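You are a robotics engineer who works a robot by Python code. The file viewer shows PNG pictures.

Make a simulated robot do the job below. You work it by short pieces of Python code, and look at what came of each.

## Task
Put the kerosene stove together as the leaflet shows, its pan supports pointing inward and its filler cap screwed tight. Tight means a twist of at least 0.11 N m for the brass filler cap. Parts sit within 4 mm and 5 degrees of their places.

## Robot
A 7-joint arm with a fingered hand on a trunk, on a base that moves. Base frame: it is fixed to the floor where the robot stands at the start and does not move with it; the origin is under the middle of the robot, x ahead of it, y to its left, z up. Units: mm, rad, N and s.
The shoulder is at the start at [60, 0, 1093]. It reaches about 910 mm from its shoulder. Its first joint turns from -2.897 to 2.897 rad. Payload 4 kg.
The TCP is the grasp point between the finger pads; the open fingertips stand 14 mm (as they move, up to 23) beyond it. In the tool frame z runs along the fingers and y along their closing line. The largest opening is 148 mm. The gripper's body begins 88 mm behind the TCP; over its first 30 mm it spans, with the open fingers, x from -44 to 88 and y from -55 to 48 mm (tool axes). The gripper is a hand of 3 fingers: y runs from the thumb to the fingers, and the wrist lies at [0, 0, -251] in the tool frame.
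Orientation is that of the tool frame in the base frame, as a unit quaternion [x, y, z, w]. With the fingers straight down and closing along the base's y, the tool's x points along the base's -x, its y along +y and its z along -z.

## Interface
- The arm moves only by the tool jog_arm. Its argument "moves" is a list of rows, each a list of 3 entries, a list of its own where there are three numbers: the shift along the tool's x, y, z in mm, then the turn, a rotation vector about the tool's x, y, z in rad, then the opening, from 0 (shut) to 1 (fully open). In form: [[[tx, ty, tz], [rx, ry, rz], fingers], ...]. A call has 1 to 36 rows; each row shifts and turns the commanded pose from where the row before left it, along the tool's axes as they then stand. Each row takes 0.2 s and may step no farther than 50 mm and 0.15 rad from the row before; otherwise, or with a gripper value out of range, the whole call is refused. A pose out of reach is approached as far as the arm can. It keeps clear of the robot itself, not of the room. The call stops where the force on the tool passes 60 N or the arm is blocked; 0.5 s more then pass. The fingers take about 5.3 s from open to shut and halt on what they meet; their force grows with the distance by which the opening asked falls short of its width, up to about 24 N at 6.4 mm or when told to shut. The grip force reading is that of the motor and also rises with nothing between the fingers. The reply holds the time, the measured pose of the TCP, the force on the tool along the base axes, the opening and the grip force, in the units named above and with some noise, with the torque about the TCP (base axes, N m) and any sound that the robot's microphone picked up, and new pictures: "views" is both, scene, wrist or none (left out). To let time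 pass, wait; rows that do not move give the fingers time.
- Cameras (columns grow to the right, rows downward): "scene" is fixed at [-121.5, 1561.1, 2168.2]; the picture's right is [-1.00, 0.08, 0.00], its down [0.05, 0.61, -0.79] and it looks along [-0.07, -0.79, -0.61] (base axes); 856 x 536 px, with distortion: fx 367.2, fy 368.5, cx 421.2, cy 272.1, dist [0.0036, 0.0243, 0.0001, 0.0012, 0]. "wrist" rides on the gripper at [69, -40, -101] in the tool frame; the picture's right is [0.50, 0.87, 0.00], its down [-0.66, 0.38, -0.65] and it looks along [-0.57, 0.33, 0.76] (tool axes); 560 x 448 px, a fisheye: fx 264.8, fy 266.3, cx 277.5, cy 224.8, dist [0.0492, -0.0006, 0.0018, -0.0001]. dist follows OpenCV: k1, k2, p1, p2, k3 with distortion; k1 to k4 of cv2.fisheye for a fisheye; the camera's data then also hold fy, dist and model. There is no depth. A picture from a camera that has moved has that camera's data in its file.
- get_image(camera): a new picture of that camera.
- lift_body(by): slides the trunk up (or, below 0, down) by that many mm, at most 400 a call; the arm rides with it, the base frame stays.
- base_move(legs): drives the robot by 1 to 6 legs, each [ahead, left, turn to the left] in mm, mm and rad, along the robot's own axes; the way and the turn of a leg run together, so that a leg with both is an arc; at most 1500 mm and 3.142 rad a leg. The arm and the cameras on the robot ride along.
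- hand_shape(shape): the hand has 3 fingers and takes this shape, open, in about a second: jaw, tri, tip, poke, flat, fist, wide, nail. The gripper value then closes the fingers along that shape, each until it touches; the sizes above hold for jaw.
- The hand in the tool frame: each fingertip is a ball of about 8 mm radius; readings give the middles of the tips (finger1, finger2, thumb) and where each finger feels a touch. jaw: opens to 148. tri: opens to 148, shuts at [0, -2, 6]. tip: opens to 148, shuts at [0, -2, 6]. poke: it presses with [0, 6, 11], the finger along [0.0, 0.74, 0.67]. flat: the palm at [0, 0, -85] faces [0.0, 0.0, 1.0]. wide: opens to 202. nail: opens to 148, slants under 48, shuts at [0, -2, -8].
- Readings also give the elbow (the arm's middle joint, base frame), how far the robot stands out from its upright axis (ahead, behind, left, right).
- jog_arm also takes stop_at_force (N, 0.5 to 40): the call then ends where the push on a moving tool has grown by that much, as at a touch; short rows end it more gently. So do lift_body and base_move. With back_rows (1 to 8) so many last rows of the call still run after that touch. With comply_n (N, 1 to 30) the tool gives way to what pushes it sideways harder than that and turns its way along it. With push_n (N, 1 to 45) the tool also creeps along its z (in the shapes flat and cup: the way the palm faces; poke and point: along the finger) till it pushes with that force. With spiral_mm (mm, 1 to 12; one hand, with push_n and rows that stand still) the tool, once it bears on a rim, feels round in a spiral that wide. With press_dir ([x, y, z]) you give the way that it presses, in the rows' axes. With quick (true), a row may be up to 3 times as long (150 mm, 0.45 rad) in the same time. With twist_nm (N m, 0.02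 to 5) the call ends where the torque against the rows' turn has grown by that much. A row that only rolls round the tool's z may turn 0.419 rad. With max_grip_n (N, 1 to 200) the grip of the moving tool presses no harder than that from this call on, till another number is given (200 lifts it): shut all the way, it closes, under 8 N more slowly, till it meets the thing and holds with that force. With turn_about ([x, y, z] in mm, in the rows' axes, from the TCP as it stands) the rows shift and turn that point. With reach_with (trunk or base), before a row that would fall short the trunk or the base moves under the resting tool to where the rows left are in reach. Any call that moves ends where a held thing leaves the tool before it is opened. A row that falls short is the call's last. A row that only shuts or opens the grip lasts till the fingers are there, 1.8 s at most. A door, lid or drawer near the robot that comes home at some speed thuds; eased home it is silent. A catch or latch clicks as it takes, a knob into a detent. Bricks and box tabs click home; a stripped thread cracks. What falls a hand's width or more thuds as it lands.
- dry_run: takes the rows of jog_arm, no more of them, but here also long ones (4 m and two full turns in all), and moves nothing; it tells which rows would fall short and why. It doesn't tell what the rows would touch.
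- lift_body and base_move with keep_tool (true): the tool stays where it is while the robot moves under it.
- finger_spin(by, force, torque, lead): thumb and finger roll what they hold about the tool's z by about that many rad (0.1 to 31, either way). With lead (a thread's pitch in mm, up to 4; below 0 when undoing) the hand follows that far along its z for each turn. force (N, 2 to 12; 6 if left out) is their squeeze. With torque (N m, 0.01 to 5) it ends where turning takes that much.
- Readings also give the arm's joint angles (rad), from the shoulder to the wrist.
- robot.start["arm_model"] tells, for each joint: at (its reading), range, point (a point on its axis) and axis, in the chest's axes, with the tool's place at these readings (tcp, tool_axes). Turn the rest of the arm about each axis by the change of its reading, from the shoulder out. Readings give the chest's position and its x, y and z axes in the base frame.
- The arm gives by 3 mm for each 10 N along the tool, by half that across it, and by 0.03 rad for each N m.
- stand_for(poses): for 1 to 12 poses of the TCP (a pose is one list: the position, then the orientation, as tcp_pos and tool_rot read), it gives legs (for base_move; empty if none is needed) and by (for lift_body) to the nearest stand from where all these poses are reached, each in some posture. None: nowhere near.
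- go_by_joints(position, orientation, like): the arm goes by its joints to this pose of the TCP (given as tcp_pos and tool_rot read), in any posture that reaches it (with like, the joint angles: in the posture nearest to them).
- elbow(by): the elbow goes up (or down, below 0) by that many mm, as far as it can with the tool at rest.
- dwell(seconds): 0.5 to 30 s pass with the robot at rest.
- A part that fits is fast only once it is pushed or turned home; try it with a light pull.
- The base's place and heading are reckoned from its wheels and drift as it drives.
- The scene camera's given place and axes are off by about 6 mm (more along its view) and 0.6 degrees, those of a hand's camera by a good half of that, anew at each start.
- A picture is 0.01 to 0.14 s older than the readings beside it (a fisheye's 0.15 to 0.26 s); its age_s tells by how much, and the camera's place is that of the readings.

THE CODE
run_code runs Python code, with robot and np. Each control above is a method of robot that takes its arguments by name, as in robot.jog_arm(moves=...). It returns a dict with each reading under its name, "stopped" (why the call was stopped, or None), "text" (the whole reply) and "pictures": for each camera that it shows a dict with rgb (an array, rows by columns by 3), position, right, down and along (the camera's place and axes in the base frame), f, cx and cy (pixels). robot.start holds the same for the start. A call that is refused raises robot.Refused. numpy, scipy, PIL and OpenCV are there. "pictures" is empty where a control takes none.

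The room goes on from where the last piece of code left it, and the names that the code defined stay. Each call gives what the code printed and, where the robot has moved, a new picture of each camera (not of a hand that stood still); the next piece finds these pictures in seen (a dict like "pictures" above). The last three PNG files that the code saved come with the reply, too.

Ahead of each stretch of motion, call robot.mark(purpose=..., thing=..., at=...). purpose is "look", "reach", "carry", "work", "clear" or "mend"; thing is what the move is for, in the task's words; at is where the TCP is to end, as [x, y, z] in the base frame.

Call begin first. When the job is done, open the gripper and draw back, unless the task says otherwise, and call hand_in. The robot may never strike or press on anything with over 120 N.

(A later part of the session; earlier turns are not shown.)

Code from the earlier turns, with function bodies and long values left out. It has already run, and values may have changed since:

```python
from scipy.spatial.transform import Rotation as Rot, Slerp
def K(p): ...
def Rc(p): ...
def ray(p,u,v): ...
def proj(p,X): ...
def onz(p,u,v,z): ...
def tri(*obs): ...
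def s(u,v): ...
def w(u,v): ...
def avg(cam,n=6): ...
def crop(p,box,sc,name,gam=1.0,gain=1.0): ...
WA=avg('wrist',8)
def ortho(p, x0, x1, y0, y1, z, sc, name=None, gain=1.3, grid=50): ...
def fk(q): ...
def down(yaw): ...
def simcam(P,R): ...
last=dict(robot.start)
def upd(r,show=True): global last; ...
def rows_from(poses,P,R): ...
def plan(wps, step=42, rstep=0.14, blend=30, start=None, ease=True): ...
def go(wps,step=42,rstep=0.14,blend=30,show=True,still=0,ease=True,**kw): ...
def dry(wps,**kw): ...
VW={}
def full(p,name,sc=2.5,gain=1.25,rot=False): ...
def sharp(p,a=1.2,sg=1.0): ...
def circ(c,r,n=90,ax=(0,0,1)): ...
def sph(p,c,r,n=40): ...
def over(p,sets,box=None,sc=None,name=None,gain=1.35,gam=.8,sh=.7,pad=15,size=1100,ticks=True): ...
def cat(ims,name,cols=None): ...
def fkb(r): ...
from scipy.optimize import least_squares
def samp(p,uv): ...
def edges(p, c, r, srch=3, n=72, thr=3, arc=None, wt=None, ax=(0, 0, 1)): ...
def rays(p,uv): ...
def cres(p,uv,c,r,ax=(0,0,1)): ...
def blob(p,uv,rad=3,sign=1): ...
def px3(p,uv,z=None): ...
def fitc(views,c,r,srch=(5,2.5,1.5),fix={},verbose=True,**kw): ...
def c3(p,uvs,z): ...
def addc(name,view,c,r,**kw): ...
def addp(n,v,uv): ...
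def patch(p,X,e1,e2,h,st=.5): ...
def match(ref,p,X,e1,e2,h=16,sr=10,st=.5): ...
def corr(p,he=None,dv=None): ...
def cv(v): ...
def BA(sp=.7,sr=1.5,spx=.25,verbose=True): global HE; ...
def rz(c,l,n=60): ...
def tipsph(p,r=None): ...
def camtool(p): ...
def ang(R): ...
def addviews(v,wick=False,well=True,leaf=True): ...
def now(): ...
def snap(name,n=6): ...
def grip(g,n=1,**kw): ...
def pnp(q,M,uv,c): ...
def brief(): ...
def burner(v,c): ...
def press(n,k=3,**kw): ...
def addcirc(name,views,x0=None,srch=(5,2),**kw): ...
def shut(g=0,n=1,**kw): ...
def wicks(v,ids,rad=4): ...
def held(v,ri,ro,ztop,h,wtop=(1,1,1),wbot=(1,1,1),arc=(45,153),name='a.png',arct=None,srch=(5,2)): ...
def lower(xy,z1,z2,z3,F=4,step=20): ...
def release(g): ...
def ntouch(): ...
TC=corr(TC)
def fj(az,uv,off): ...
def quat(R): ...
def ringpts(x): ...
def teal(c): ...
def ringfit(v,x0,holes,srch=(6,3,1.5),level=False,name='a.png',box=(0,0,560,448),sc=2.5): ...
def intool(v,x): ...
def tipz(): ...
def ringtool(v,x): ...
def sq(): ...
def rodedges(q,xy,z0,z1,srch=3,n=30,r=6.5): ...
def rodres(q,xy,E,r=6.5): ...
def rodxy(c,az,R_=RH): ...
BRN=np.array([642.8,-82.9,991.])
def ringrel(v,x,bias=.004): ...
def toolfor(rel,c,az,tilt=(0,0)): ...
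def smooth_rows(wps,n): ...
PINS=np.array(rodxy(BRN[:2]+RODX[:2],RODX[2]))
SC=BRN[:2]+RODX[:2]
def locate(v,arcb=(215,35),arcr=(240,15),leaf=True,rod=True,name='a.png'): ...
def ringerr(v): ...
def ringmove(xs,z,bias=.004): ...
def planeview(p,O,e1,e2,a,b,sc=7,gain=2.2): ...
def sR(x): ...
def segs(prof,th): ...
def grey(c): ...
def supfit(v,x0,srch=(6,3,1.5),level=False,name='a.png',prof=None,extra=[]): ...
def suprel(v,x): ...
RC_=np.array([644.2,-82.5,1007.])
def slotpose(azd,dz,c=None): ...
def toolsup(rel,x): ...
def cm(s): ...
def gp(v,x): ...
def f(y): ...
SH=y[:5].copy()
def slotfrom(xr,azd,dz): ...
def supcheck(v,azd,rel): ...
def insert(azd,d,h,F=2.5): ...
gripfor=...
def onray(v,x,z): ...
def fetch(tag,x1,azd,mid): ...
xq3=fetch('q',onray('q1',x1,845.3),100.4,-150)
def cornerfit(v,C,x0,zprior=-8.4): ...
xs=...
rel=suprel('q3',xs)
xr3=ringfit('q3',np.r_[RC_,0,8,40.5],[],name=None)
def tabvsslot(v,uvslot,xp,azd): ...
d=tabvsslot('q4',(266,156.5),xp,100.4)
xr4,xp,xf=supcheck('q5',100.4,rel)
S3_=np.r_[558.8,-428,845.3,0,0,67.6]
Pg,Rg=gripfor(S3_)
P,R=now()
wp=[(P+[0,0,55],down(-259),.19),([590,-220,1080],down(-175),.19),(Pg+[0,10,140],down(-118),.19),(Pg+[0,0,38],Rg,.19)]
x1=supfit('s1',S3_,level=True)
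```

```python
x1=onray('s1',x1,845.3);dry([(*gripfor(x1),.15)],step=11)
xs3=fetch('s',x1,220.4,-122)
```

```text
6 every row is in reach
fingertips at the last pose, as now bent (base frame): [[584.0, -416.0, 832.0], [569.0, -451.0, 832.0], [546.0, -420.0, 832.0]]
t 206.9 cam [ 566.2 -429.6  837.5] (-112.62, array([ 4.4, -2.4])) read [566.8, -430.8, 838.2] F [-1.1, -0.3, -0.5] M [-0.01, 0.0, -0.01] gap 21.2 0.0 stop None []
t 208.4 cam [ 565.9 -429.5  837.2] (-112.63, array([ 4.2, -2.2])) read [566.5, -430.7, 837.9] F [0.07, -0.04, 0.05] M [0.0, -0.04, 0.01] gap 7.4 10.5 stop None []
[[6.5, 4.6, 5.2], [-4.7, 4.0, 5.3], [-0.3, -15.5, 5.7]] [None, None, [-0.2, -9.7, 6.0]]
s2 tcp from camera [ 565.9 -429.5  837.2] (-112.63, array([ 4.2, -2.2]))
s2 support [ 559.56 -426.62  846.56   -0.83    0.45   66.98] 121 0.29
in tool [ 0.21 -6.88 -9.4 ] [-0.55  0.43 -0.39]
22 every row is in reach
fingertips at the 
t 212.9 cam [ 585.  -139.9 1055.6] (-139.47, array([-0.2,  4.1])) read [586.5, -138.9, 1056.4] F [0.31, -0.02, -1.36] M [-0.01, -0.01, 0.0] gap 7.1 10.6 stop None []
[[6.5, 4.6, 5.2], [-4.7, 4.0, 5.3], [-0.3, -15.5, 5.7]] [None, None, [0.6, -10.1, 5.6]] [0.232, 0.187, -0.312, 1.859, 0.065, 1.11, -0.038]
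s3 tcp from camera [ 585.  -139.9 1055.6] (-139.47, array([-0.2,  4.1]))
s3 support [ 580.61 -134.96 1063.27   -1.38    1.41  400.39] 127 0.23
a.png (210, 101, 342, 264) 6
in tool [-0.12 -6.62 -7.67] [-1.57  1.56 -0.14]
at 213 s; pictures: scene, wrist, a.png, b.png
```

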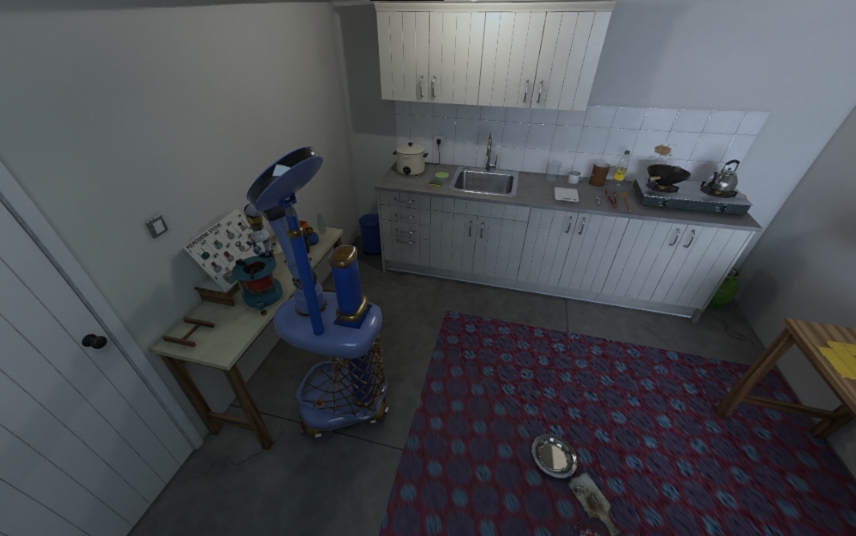

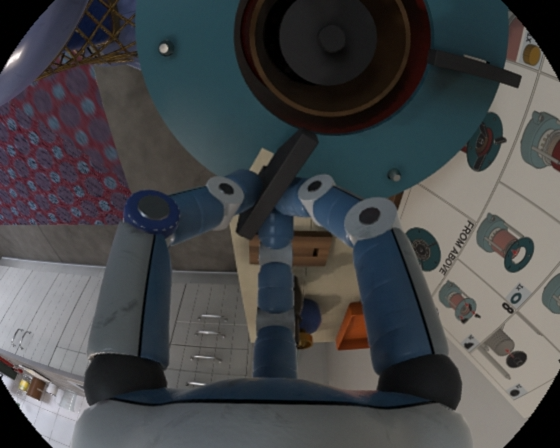

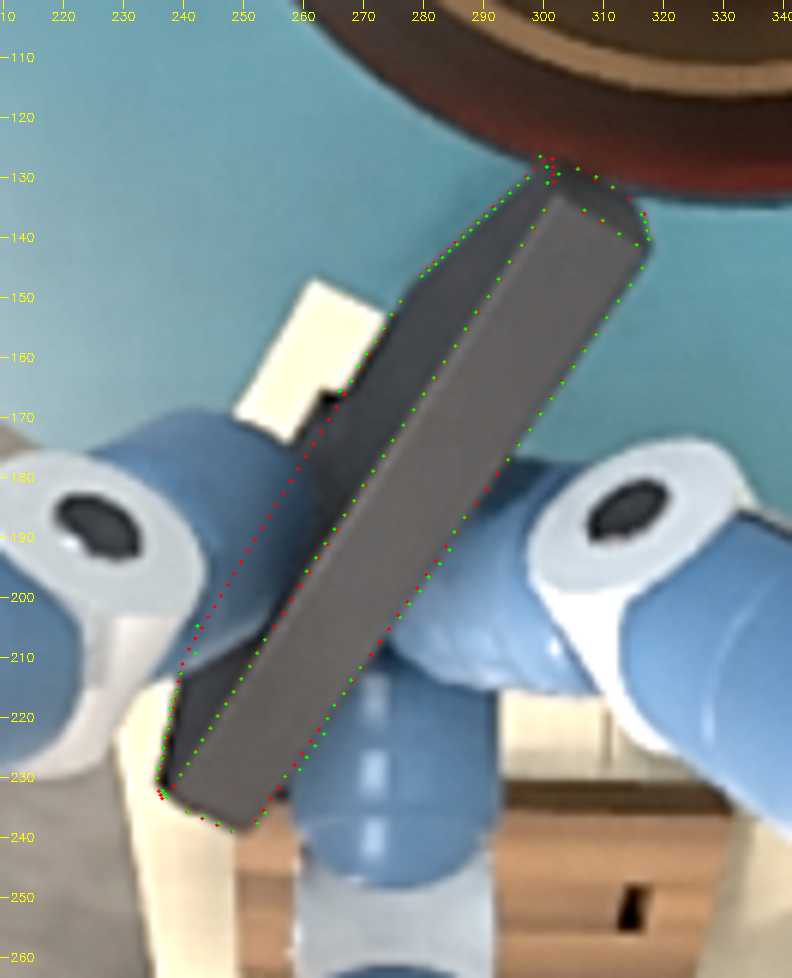

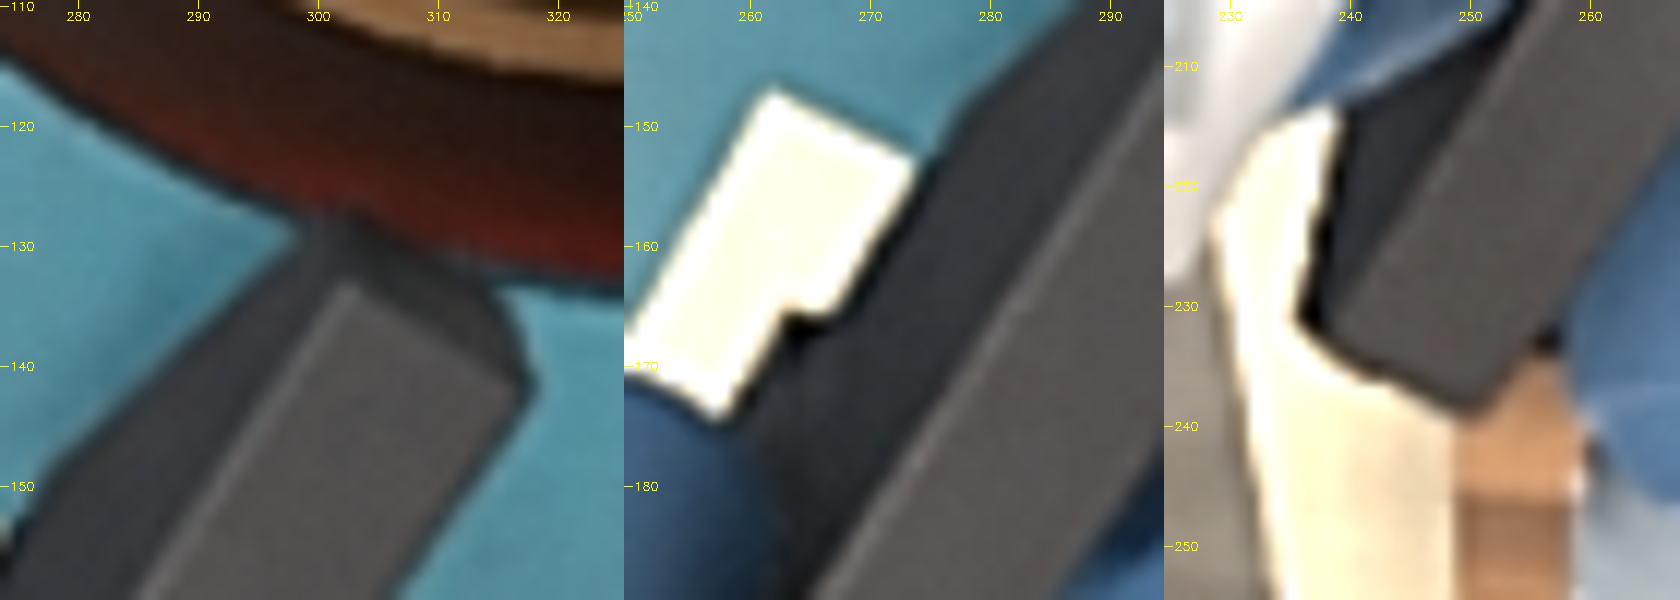

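```python
xs=cornerfit('s3',dict(ntt=(302,132.8),ntf=(318.4,141.7),nlt=(300.7,126.8),hf=(250.7,239.7),ht=(237,233.3),b=(278,148),tab=(263.2,164.7)),xs3);rel=suprel('s3',xs)
xb1,_=fitc([cv('s3')],BRN,45.5,srch=(7,3,1.5),wt=(1,0,-.3),fix={3:45.5})
c=px3(cv('s3'),np.array([(261.7,146.5)]),xb1[2]+16)[0];t=np.r_[0,0,0,0,0,40.4];t[:3]=c+sR(t)@np.array([-5.1,-4.65,24+14]);print(t)
go([(*toolsup(rel,t),0)],step=6,rstep=.05,show=False,still=2);brief()
xr4,xp,xf=supcheck('s4',220.4,rel)
over(cv('s4'),[],(245,145,285,185),16,'b.png',gain=2,gam=1.0,sh=1);
```

```text
[ 580.66 -135.13 1062.9    -0.44    1.63  400.53] [0.12 0.23 0.46 0.43 0.41 0.23] [-0.   0.5 -1.   1.6  1.1 -2.7  0.1  0.1  0.2  0.8  0.1 -1.1 -0.2  0.8
  1.4]
in tool [-0.2  -6.45 -7.3 ] [-0.63  1.77  0.  ]
[640.37 -82.45 991.02  45.5 ] n [49] med 0.08
[ 578.61  -135.553 1045.023    0.       0.      40.4  ]
t 214.4 cam [ 584.5 -140.2 1036.6] (-139.81, array([12.4, 24.3])) read [584.9, -140.9, 1036.4] F [-0.37, 0.04, -1.13] M [-0.03, 0.0, 0.02] gap 7.1 10.9 stop None []
s4 tcp from camera [ 584.5 -140.2 1036.6] (-139.81, array([12.4, 24.3]))
s4 ring [ 641.8   -83.97 1006.75    7.94   -8.65   40.5 ] [('o', 48), ('ob', 0), ('i', 0)] med 0.1
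s4 support [ 580.06 -135.5  1043.95   -1.06    0.81   39.93] 126 0.21
a.png (210, 101, 343, 264) 6
in tool [-0.18 -6.55 -7.33] [-1.67  2.25 -0.23]
pred tab in slot frame [1.87 0.69 5.17] angles [-0.023  0.332 -0.219]
fit tab in slot frame [1.61 0.21 5.25] angles [-1.06   0.81  -0.465]
b.png (245, 145, 285, 185) 16
at 214 s; pictures: scene, wrist, a.png, b.png
```

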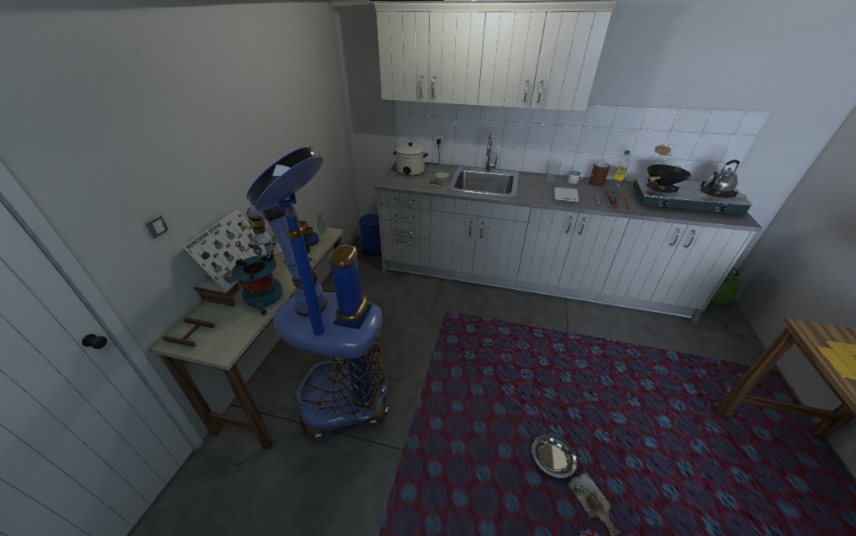

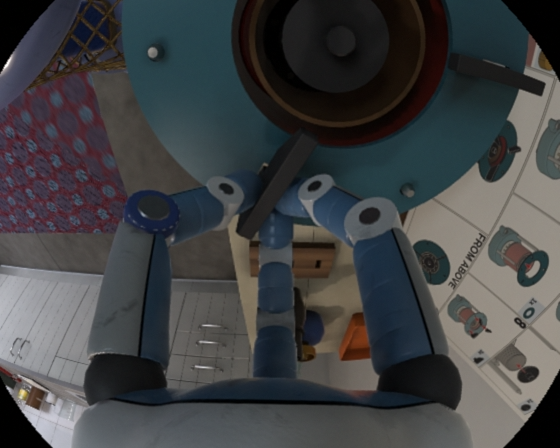

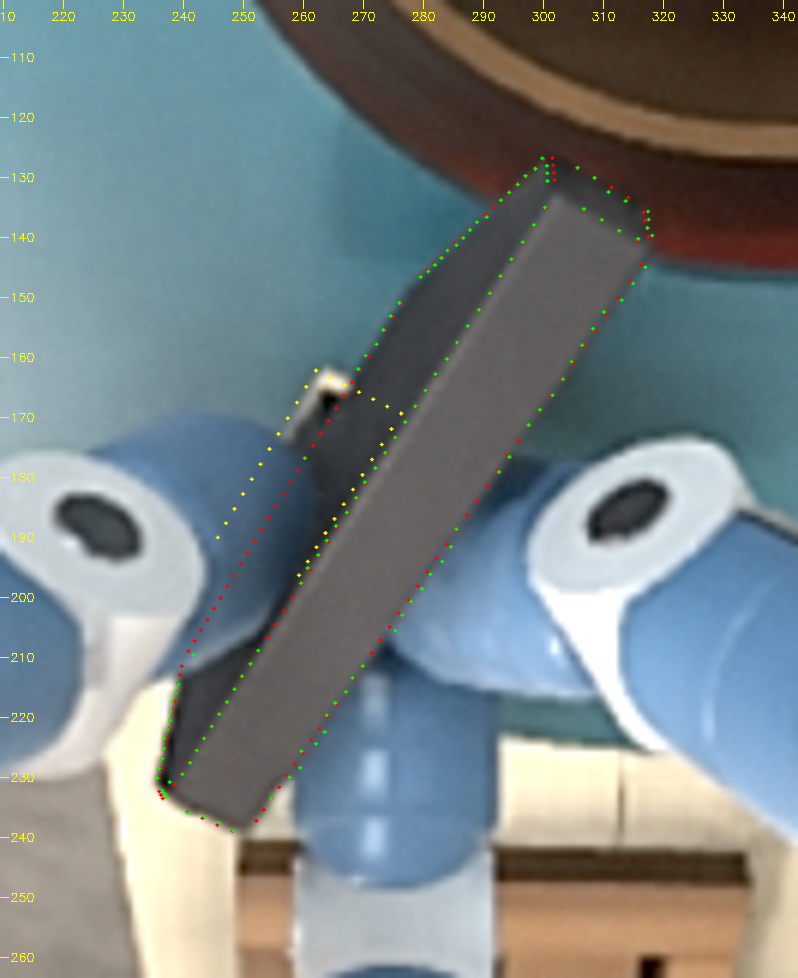

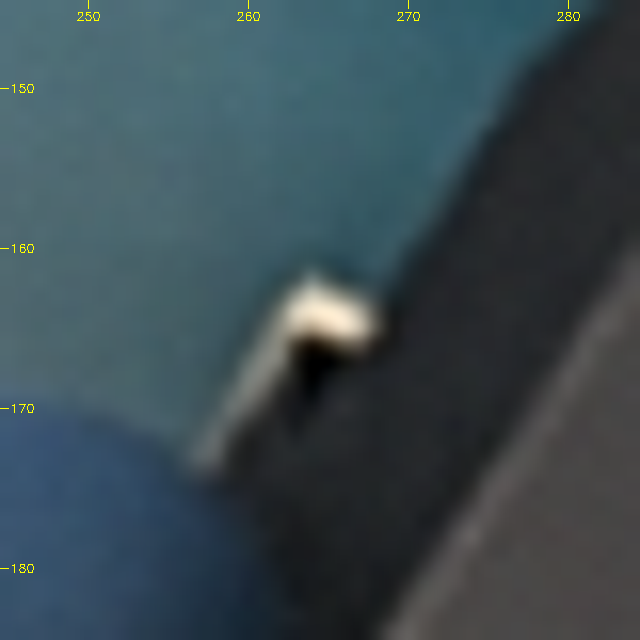

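```python
d=tabvsslot('s4',(263.7,161.4),xp,220.4)
insert(220.4,-d[:2]*.85,d[2]+11.5)
xr4,xp,xf=supcheck('s5',220.4,rel);fitc([cv('s5')],BRN,45.5,srch=(7,3,1.5),wt=(1,0,-.3),fix={3:45.5})
cat([over(cv('w5'),[],(160,210,220,270),10,gain=1.8),over(cv('w4'),[],(195,120,245,185),9,gain=1.8),over(cv('w1'),[],(328,208,365,255),11,gain=1.6),over(cv('w2'),[],(385,100,425,150),10,gain=1.6),over(corr(WA),[],(290,263,316,300),14,gain=1.6)],'b.png',3)
```

```text
[642.01 -83.18 991.21  45.5 ] n [48] med 0.1
tab off centre [0.34 0.89 3.69]
t 216.5 cam [ 584.9 -141.5 1024.9] (-139.81, array([12.3, 23.3])) read [584.3, -140.3, 1024.2] F [-0.3, 0.1, 0.8] M [0.0, 0.03, -0.01] gap 7.0 11.0 stop stopped in row 8: the force on the tool changed by as much as was asked; the commanded pose now lies on the row's line, as far along as the tool got []
s5 tcp from camera [ 584.9 -141.5 1024.9] (-139.81, array([12.3, 23.3]))
s5 ring [ 638.87  -86.48 1005.5    13.93  -37.34   40.5 ] [('o', 49), ('ob', 0), ('i', 0)] med 0.1
s5 support [ 580.55 -136.68 1032.54   -0.88    0.7    40.22] 120 0.17
a.png (211, 101, 342, 264) 6
in tool [-0.03 -6.55 -7.56] [-1.45  2.09  0.04]
pred tab in slot frame [ 5.12 -0.52 -3.09] angles [-0.062  0.375 -0.212]
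fit tab in slot frame [ 5.09 -0.89 -2.79] angles [-0.881  0.697 -0.184]
[642.04 -84.03 990.91  45.5 ] n [47] med 0.1
at 216 s; pictures: scene, wrist, a.png, b.png
```

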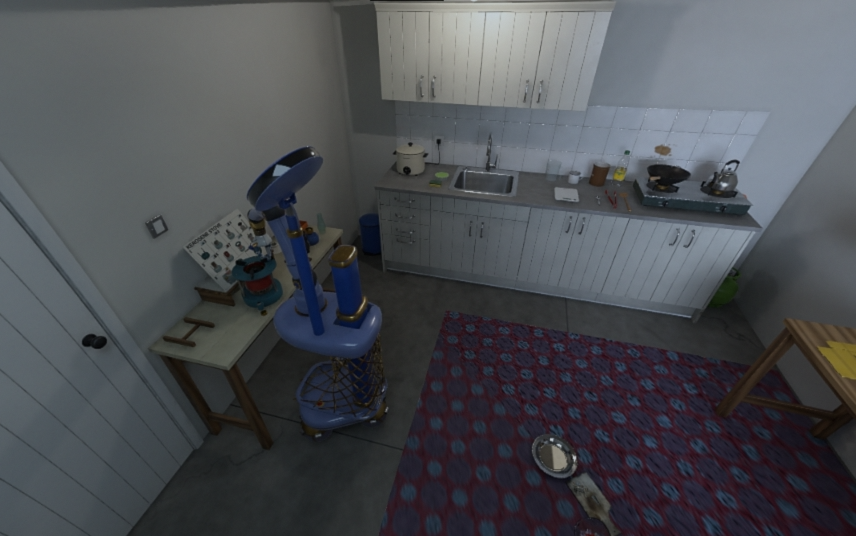

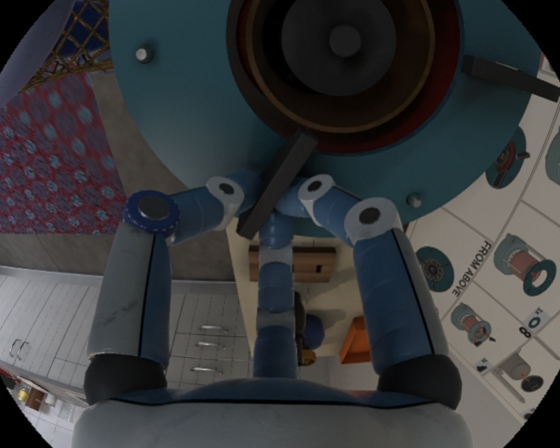

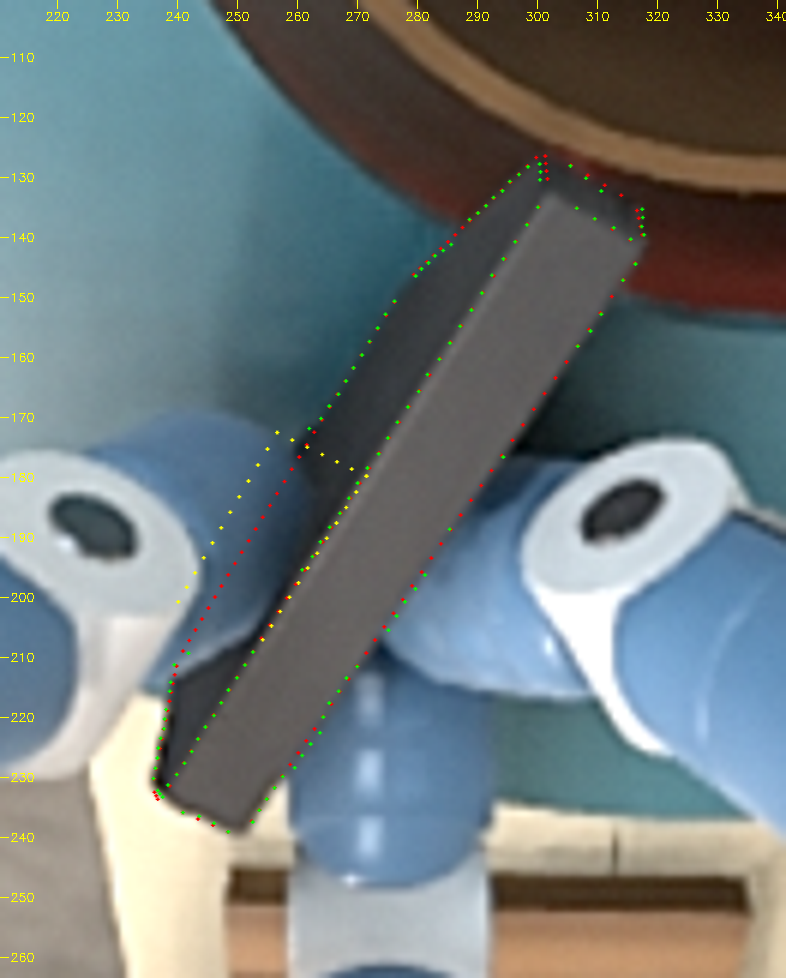

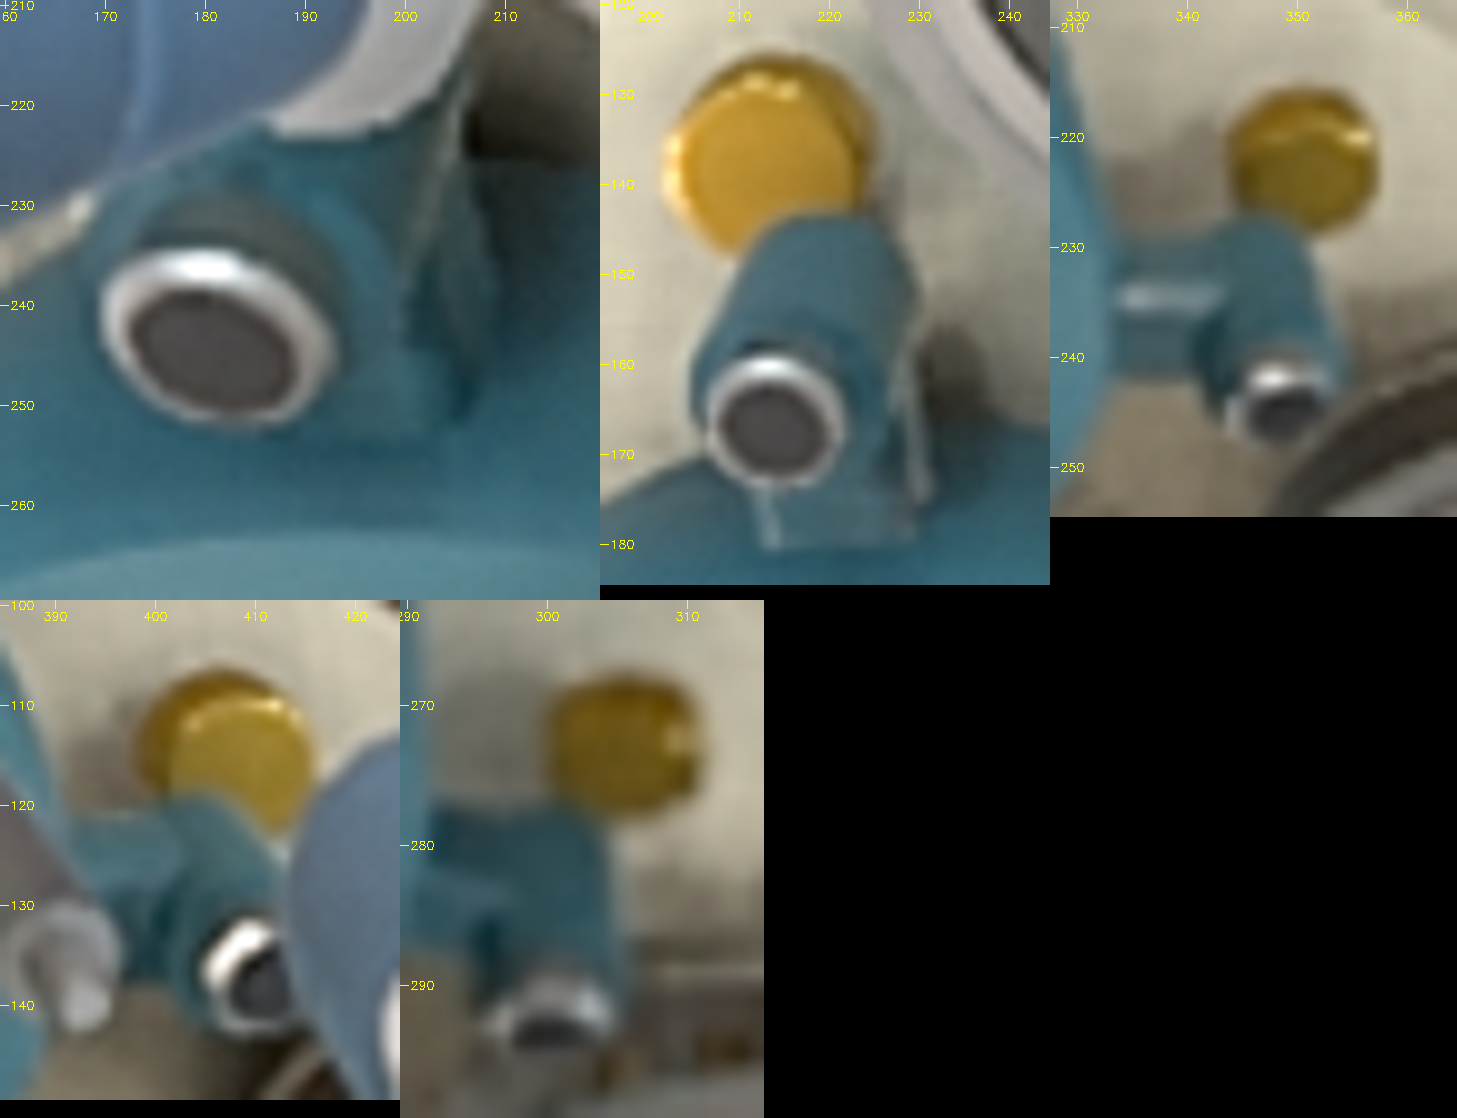

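```python
print(tri((cv('w5'),180.7,244.5),(cv('w4'),214,167.3),(cv('w1'),348.7,245.3),(cv('w2'),411,138.3)))
NK,E=fitc([cv(v) for v in('w5','w4','w1')],[618,52,865],7.5,srch=(2.5,1.5),wt=(1,1,1))
print(tri((cv('w4'),211.7,138.7),(cv('w1'),351,223.3),(cv('w2'),408.7,116)))
CP_=tri((cv('w4'),211.7,138.7),(cv('w1'),351,223.3),(cv('w2'),408.7,116))[0]
S_=rz(NK,[(NK[3],NK[2]),(10,NK[2]-2),(10,NK[2]-12),(14,NK[2]-12),(14,812)])+rz(CP_,[(13.5,CP_[2]),(13.5,802)])
cat([over(cv(v),S_,size=600,pad=6,gain=1.7) for v in('w5','w4','w1','w2')],'a.png',2)
d=NK[:2]-SC;print(np.linalg.norm(d),np.degrees(np.arctan2(d[1],d[0])));d=CP_[:2]-SC;print(np.linalg.norm(d),np.degrees(np.arctan2(d[1],d[0])),CP_[:2]-NK[:2])
S3=avg('scene',8);crop(sharp(S3,.8),(225,190,315,330),9,'b.png',gain=1.8,gam=.8);
```

```text
(array([618. ,  50.2, 871.4]), [0.5, 0.1, 0.3, 0.8])
[621.76  53.11 866.62   7.65] n [22, 26, 72] med 0.13
(array([602.4,  62.9, 814.4]), [0.1, 0.4, 0.4])
138.46430217066046 99.26364816219572
152.25166896438304 105.87435316257219 [-19.356   9.787]
at 216 s; pictures: a.png, b.png
```

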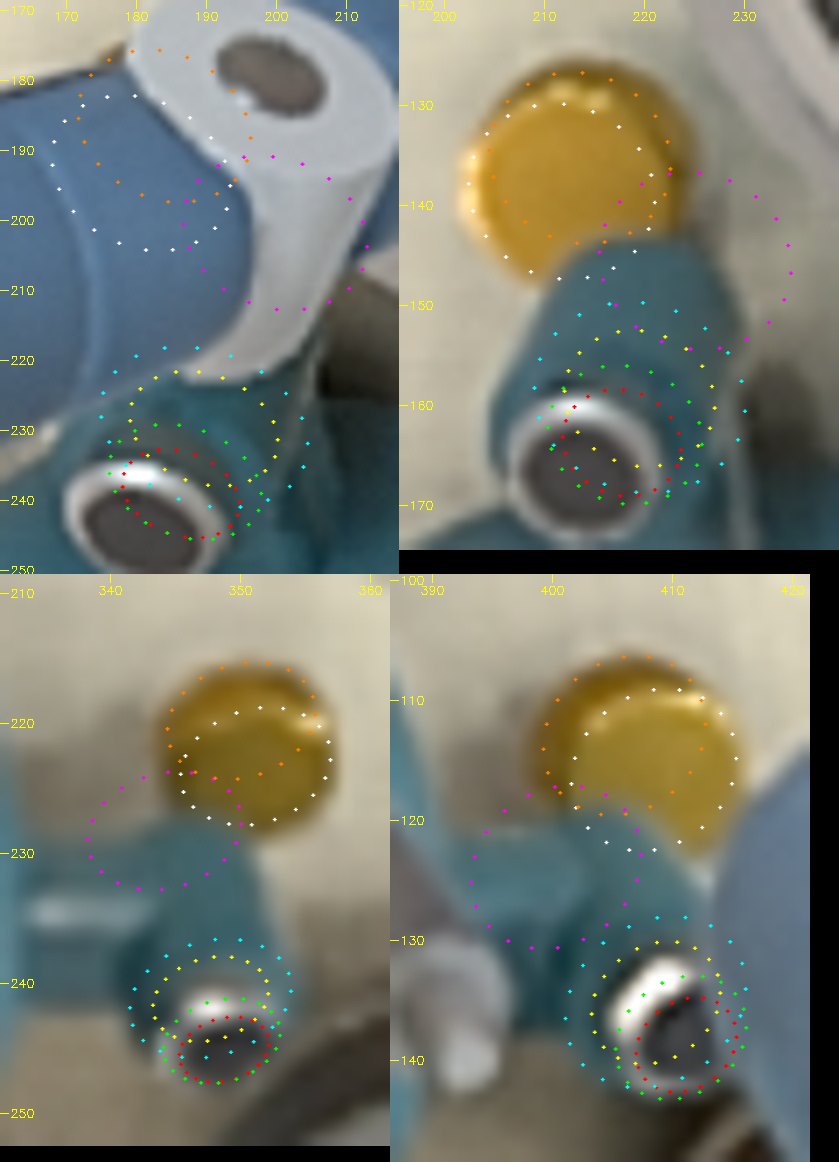

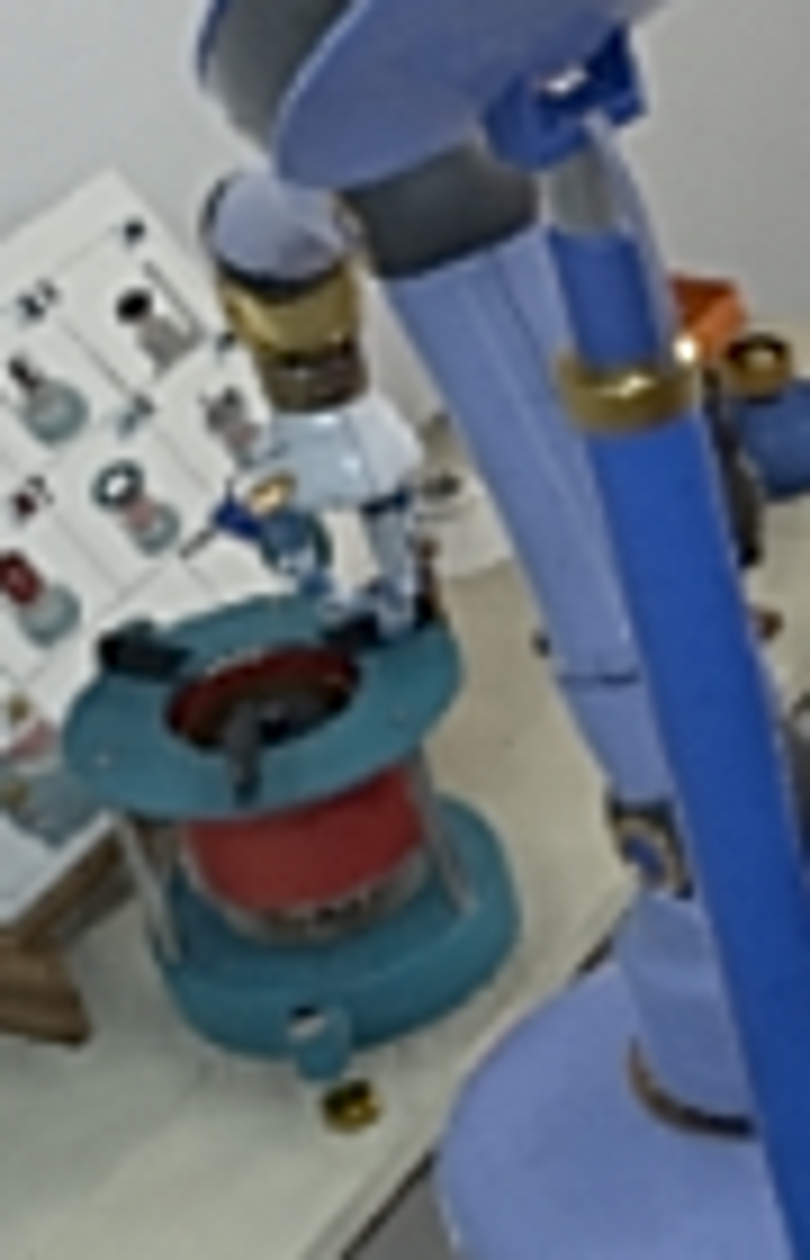

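```python
NK,E=fitc([cv(v) for v in('w5','w4','w1')],[618,50.2,871.4],7.6,srch=(1.5,1.2),wt=(1,1,1))
CT,E=fitc([cv(v) for v in('w4','w2','w1')],[602.4,62.9,802],15,srch=(1.5,1.2),wt=(0,0,1),fix={0:602.4,1:62.9,3:15.2},arc=[(0,359)])
S_=rz(NK,[(NK[3],NK[2]),(10.3,NK[2]-2.5),(10.3,860),(14,859),(14,827)])+rz(CP_,[(15.2,813.5),(15.2,801.5)])
cat([over(cv(v),S_,size=600,pad=6,gain=1.7) for v in('w5','w4','w1','w2')],'a.png',2)
fitc([cv(v) for v in('w3','w4','w2','g4')],[643,-83.6,858],105,srch=(2.5,1.5),wt=(1,0,-.3))
# scene camera offset from the ring, then hand outline
P,R=now();Sx=dict(S3)
xr_,E=fitc([S3],[643.5,-83.4,1003.5],112,srch=(3,1.5),wt=(1,0,-.5),fix={2:1003.5,3:112});Sx['position']=S3['position']-(xr_[:3]-[643.5,-83.4,1003.5])
over(Sx,[circ(P+R@np.array([0,0,-z]),r,30) for z,r in[(88,48),(136,48),(181,40),(251,45)]]+[circ([643.5,-83.4,1003.5],112)],(228,200,285,290),13,'b.png',gain=1.8);
```

```text
[617.58  50.32 871.24   7.68] n [72, 72, 72] med 0.1
[602.4   62.9  803.77  15.2 ] n [41, 50, 44] med 0.36
[642.53 -83.39 856.49 104.54] n [30, 37, 44, 33] med 0.2
[ 635.52  -75.22 1003.5   112.  ] n [61] med 0.21
b.png (228, 200, 285, 290) 13
at 216 s; pictures: a.png, b.png
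```

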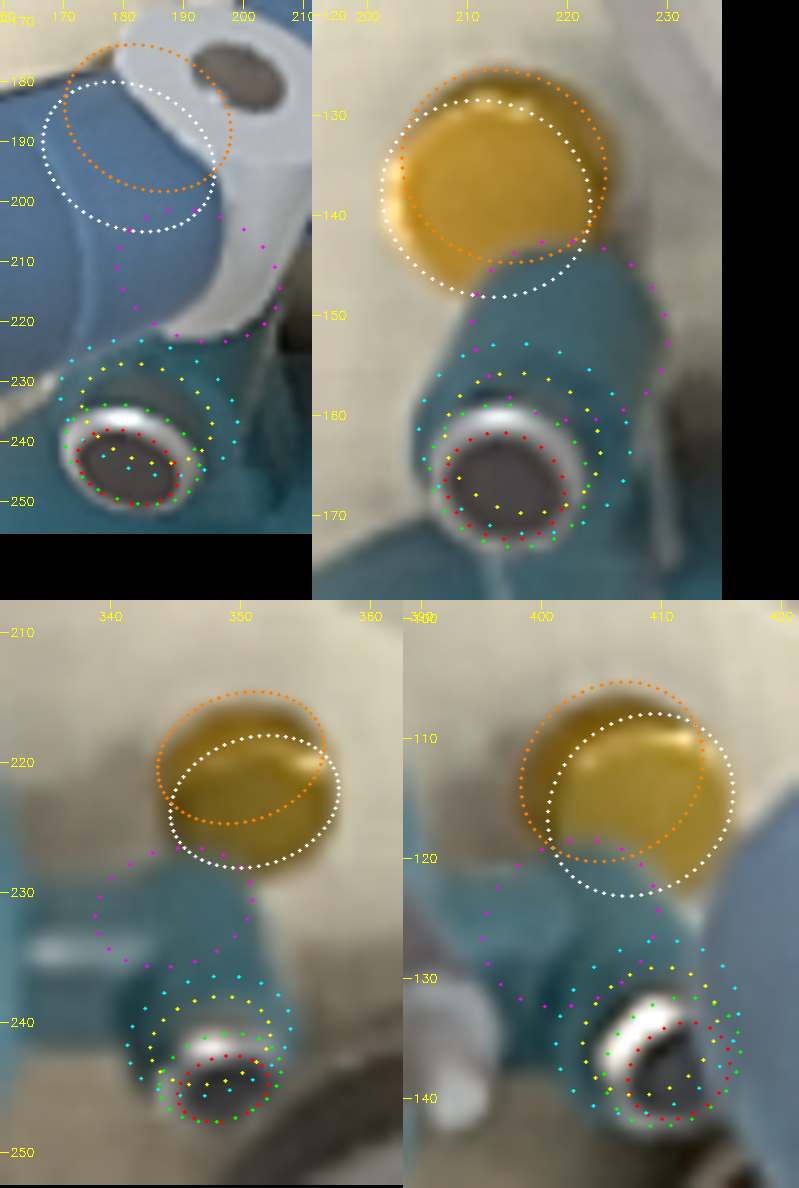

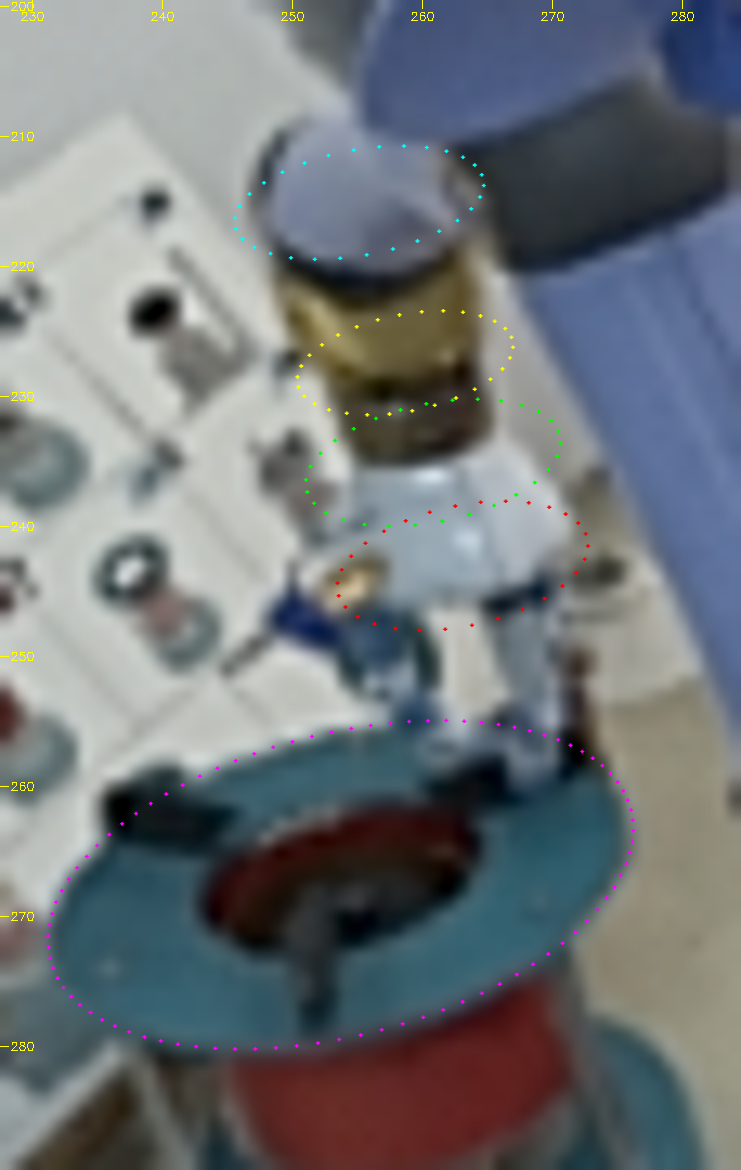

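```python
for z in(-86,-88,-90):
    print(z,[(round(float(np.hypot(*X[:2]))),round(float(np.degrees(np.arctan2(X[1],X[0]))))) for X in px3(TC,np.array([(115,400),(160,405),(220,403),(277,402),(340,404),(400,405),(440,402)],float),z)])
CAPC=np.array([602.9,62.9]);NKC=np.array([617.6,50.3]);TKC=np.array([643.2,-83.5])
def cyl(X,c,r,z0,z1):
    a=np.hypot(X[:,0]-c[0],X[:,1]-c[1])-r;b=np.maximum(z0-X[:,2],X[:,2]-z1);return np.where((a>0)&(b>0),np.hypot(a,b),np.maximum(a,b))
eo=(NKC-TKC)/np.linalg.norm(NKC-TKC);et_=np.array([-eo[1],eo[0]])
def box(X,r0,r1,w,z0,z1):
    d=X[:,:2]-TKC;q=np.c_[np.maximum(r0-d@eo,d@eo-r1),abs(d@et_)-w,np.maximum(z0-X[:,2],X[:,2]-z1)];return np.linalg.norm(np.maximum(q,0),axis=1)+np.minimum(q.max(1),0)
OB=dict(tank=lambda X:cyl(X,TKC,105,800,860),filler=lambda X:cyl(X,NKC,14,827,859),neck=lambda X:cyl(X,NKC,10.3,859,871),pipe=lambda X:box(X,100,136,12,827,852),shield=lambda X:cyl(X,TKC,71,860,995),ring=lambda X:cyl(X,SC,112.5,1003,1007),sup=lambda X:box(X,43,107,4,1007,1032),rodA=lambda X:cyl(X,PINS[0],7,860,1012),rodB=lambda X:cyl(X,PINS[1],7,860,1012))
def handpts(gap,palm=46):
    L={}
    for nm,az in(('f1',30),('f2',150),('th',270)):
        e=np.array([np.cos(np.radians(az)),np.sin(np.radians(az)),0])
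        j1=(np.interp(gap,[11,54,91],[25,43,57]),-21) if nm=='th' else (np.interp(gap,[11,54,91],[30,48,63]),-15)
        j2=(np.interp(gap,[11,54,91],[45,58,65]),-48);ch=[(gap/2+8,6,8.5),(*j1,10),(*j2,12),(40,-88,12)];pts=[]
        for a,b in zip(ch,ch[1:]):
            for t in np.linspace(0,1,9): r,z,w_=np.array(a)*(1-t)+np.array(b)*t;pts.append(np.r_[e*r+[0,0,z],w_])
        L[nm]=np.array(pts)
    L['palm']=np.vstack([np.c_[circ([0,0,-z],r,36),np.zeros(36)] for z,r in[(z,palm) for z in range(88,137,3)]+[(z,32) for z in range(138,175,4)]+[(z,40) for z in range(175,290,5)]])
    L['cam']=np.array([[72,-41,-106,18.]])
    return L
def clear(P,R,gap,palm=46,skip=()):
    o=[]
    for k,A in handpts(gap,palm).items():
        X=np.array(P)+[0,0,3]+A[:,:3]@R.T   # camera frame lies 3 mm above the TCP frame
        o+=[(round(float((f(X)-A[:,3]).min()),1),k,n) for n,f in OB.items() if n not in skip]
    return sorted(o)[:4]
def lean(yaw,tilt,az): # wrist leans toward azimuth az
    a=np.radians(az);return Rot.from_rotvec(np.radians(tilt)*np.array([-np.sin(a),np.cos(a),0])).as_matrix()@down(yaw)
for yaw in(-155,-149,-143,-137,-131,-125):
  for tl in(7,10):
    R=lean(yaw,tl,yaw+270);P=np.r_[CAPC,798+7.5+23*np.sin(np.radians(tl))]-6*R[:,2];print(yaw,tl,clear(P,R,28)[:3],clear(P,R,42)[:2])
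for tl in(10,12,14,16,18):
    print(tl,[(a,clear(np.r_[NKC,868]-6*lean(a-270,tl,a)[:,2],lean(a-270,tl,a),42,skip=('neck','filler'))[0]) for a in(100,130,145,160)])
```

```text
-86 [(87, -151), (57, -155), (23, -157), (8, 148), (26, 97), (61, 94), (93, 93)]
-88 [(73, -145), (46, -147), (16, -132), (1, -11), (19, 76), (50, 86), (78, 87)]
-90 [(60, -137), (37, -133), (15, -94), (11, -28), (17, 43), (40, 73), (65, 79)]
-155 7 [(-3.9, 'f1', 'filler'), (0.8, 'f1', 'pipe'), (10.0, 'f1', 'neck')] [(0.4, 'f1', 'filler'), (3.5, 'f1', 'pipe')]
-155 10 [(-4.7, 'f1', 'filler'), (0.9, 'f1', 'pipe'), (9.4, 'f1', 'neck')] [(-0.4, 'f1', 'filler'), (2.9, 'f1', 'pipe')]
-149 7 [(-2.2, 'f1', 'filler'), (3.7, 'f1', 'pipe'), (8.6, 'f2', 'filler')] [(2.2, 'f1', 'filler'), (6.1, 'f1', 'pipe')]
-149 10 [(-2.8, 'f1', 'filler'), (3.8, 'f1', 'pipe'), (7.9, 'f2', 'filler')] [(1.4, 'f1', 'filler'), (5.7, 'f1', 'pipe')]
-143 7 [(-0.4, 'f1', 'filler'), (6.5, 'f1', 'pipe'), (7.0, 'f2', 'filler')] [(4.0, 'f1', 'filler'), (5.1, 'f2', 'tank')]
-143 10 [(-0.9, 'f1', 'filler'), (6.3, 'f2', 'filler'), (6.7, 'f1', 'pipe')] [(3.3, 'f1', 'filler'), (7.9, 'f2', 'tank')]
-137 7 [(1.5, 'f1', 'filler'), (3.7, 'f2', 'tank'), (5.3, 'f2', 'filler')] [(0.9, 'f2', 'tank'), (5.8, 'f1', 'filler')]
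-137 10 [(0.8, 'f1', 'filler'), (4.7, 'f2', 'filler'), (5.4, 'f2', 'pipe')] [(3.6, 'f2', 'tank'), (5.1, 'f1', 'filler')]
-131 7 [(0.2, 'f2', 'tank'), (3.2, 'f2', 'pipe'), (3.3, 'f1', 'filler')] [(-3.0, 'f2', 'tank'), (5.4, 'f2', 'pipe')]
-131 10 [(2.6, 'f1', 'filler'), (2.9, 'f2', 'filler'), (3.1, 'f2', 'pipe')] [(-0.4, 'f2', 'tank'), (5.3, 'f2', 'pipe')]
-125 7 [(-2.8, 'f2', 'tank'), (0.4, 'f2', 'pipe'), (1.7, 'f2', 'filler')] [(-6.4, 'f2', 'tank'), (2.1, 'f2', 'pipe')]
-125 10 [(-0.1, 'f2', 'tank'), (0.4, 'f2', 'pipe'), (1.1, 'f2', 'filler')] [(-3.8, 'f2', 'tank'), (2.1, 'f2', 'pipe')]
10 [(100, (0.7, 'palm', 'ring')), (130, (-1.1, 'palm', 'ring')), (145, (-1.9, 'palm', 'ring')), (160, (-1.9, 'palm', 'ring'))]
12 [(100, (4.9, 'palm', 'ring')), (130, (2.6, 'palm', 'ring')), (145, (-0.7, 'palm', 'ring')), (160, (-1.5, 'palm', 'ring'))]
14 [(100, (9.2, 'palm', 'ring')), (130, (6.3, 'palm', 'ring')), (145, (2.5, 'palm', 'ring')), (160, (-1.3, 'palm', 'ring'))]
16 [(100, (13.4, 'palm', 'ring')), (130, (8.4, 'f2', 'tank')), (145, (6.1, 'palm', 'ring')), (160, (0.3, 'palm', 'ring'))]
18 [(100, (16.5, 'f1', 'tank')), (130, (8.9, 'f2', 'tank')), (145, (7.5, 'f2', 'tank')), (160, (3.4, 'palm', 'ring'))]
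at 216 s; pictures: none, as the robot has not moved
```

```python
OB['cap']=lambda X:cyl(X,CAPC,15.3,801,814.4)
Rc_=lean(-136,10,134);Pc=np.r_[CAPC,798+7.5+23*np.sin(np.radians(10))]-6*Rc_[:,2];eout=np.array([np.cos(np.radians(134)),np.sin(np.radians(134)),0]);print(Pc)
for o_,h,g in[(60,260,52),(60,200,52),(60,150,52),(60,80,52),(40,22,52),(25,12,50),(15,7,48),(8,4,45),(0,2,40)]: print(o_,h,clear(Pc+o_*eout+[0,0,h],Rc_,g)[:3])
robot.mark(purpose='clear',thing='pan support',at=[585,-141,1075])
release(.16)
robot.mark(purpose='reach',thing='brass filler cap',at=Pc.tolist())
P,R=now()
go([(P+[0,0,60],None,.2),([600,-60,1100],down(-138),.3)],step=26,blend=25,show=False,still=1);brief();snap('c0',10)
full(VW['c0'],'a.png',gain=1.7)
```

```text
[602.176  63.649 815.403]
60 260 [(87.5, 'f2', 'sup'), (89.2, 'f2', 'ring'), (97.7, 'f1', 'sup')]
60 200 [(60.6, 'f2', 'ring'), (75.4, 'f2', 'sup'), (83.6, 'f1', 'ring')]
60 150 [(52.8, 'f2', 'ring'), (75.9, 'f2', 'sup'), (80.1, 'palm', 'sup')]
60 80 [(54.5, 'f1', 'neck'), (55.9, 'f2', 'neck'), (56.9, 'f1', 'filler')]
40 22 [(23.5, 'f1', 'cap'), (23.5, 'f2', 'cap'), (28.2, 'f1', 'filler')]
25 12 [(11.0, 'f1', 'cap'), (11.0, 'f2', 'cap'), (16.2, 'f1', 'filler')]
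15 7 [(6.2, 'f1', 'cap'), (6.2, 'f2', 'cap'), (9.9, 'f1', 'filler')]
8 4 [(4.4, 'f1', 'cap'), (4.4, 'f2', 'cap'), (6.8, 'f1', 'filler')]
0 2 [(3.7, 'f2', 'tank'), (3.8, 'th', 'cap'), (3.9, 'f1', 'filler')]
t 217.9 cam [ 584.9 -141.5 1024.7] (-139.8, array([12.4, 23.4])) read [584.3, -140.3, 1024.0] F [0.1, -0.06, 0.23] M [0.03, -0.04, 0.0] gap 24.2 0.0 stop None []
t 219.8 cam [ 599.5  -58.6 1098.7] (-138.25, array([ 2. , -2.5])) read [597.8, -59.0, 1099.4] F [0.2, 0.4, -0.6] M [0.01, 0.0, -0.01] gap 43.9 0.0 stop None []
c0 tcp from camera [ 599.5  -58.6 1098.7] (-138.25, array([ 2. , -2.5]))
at 220 s; pictures: scene, wrist, a.png
```

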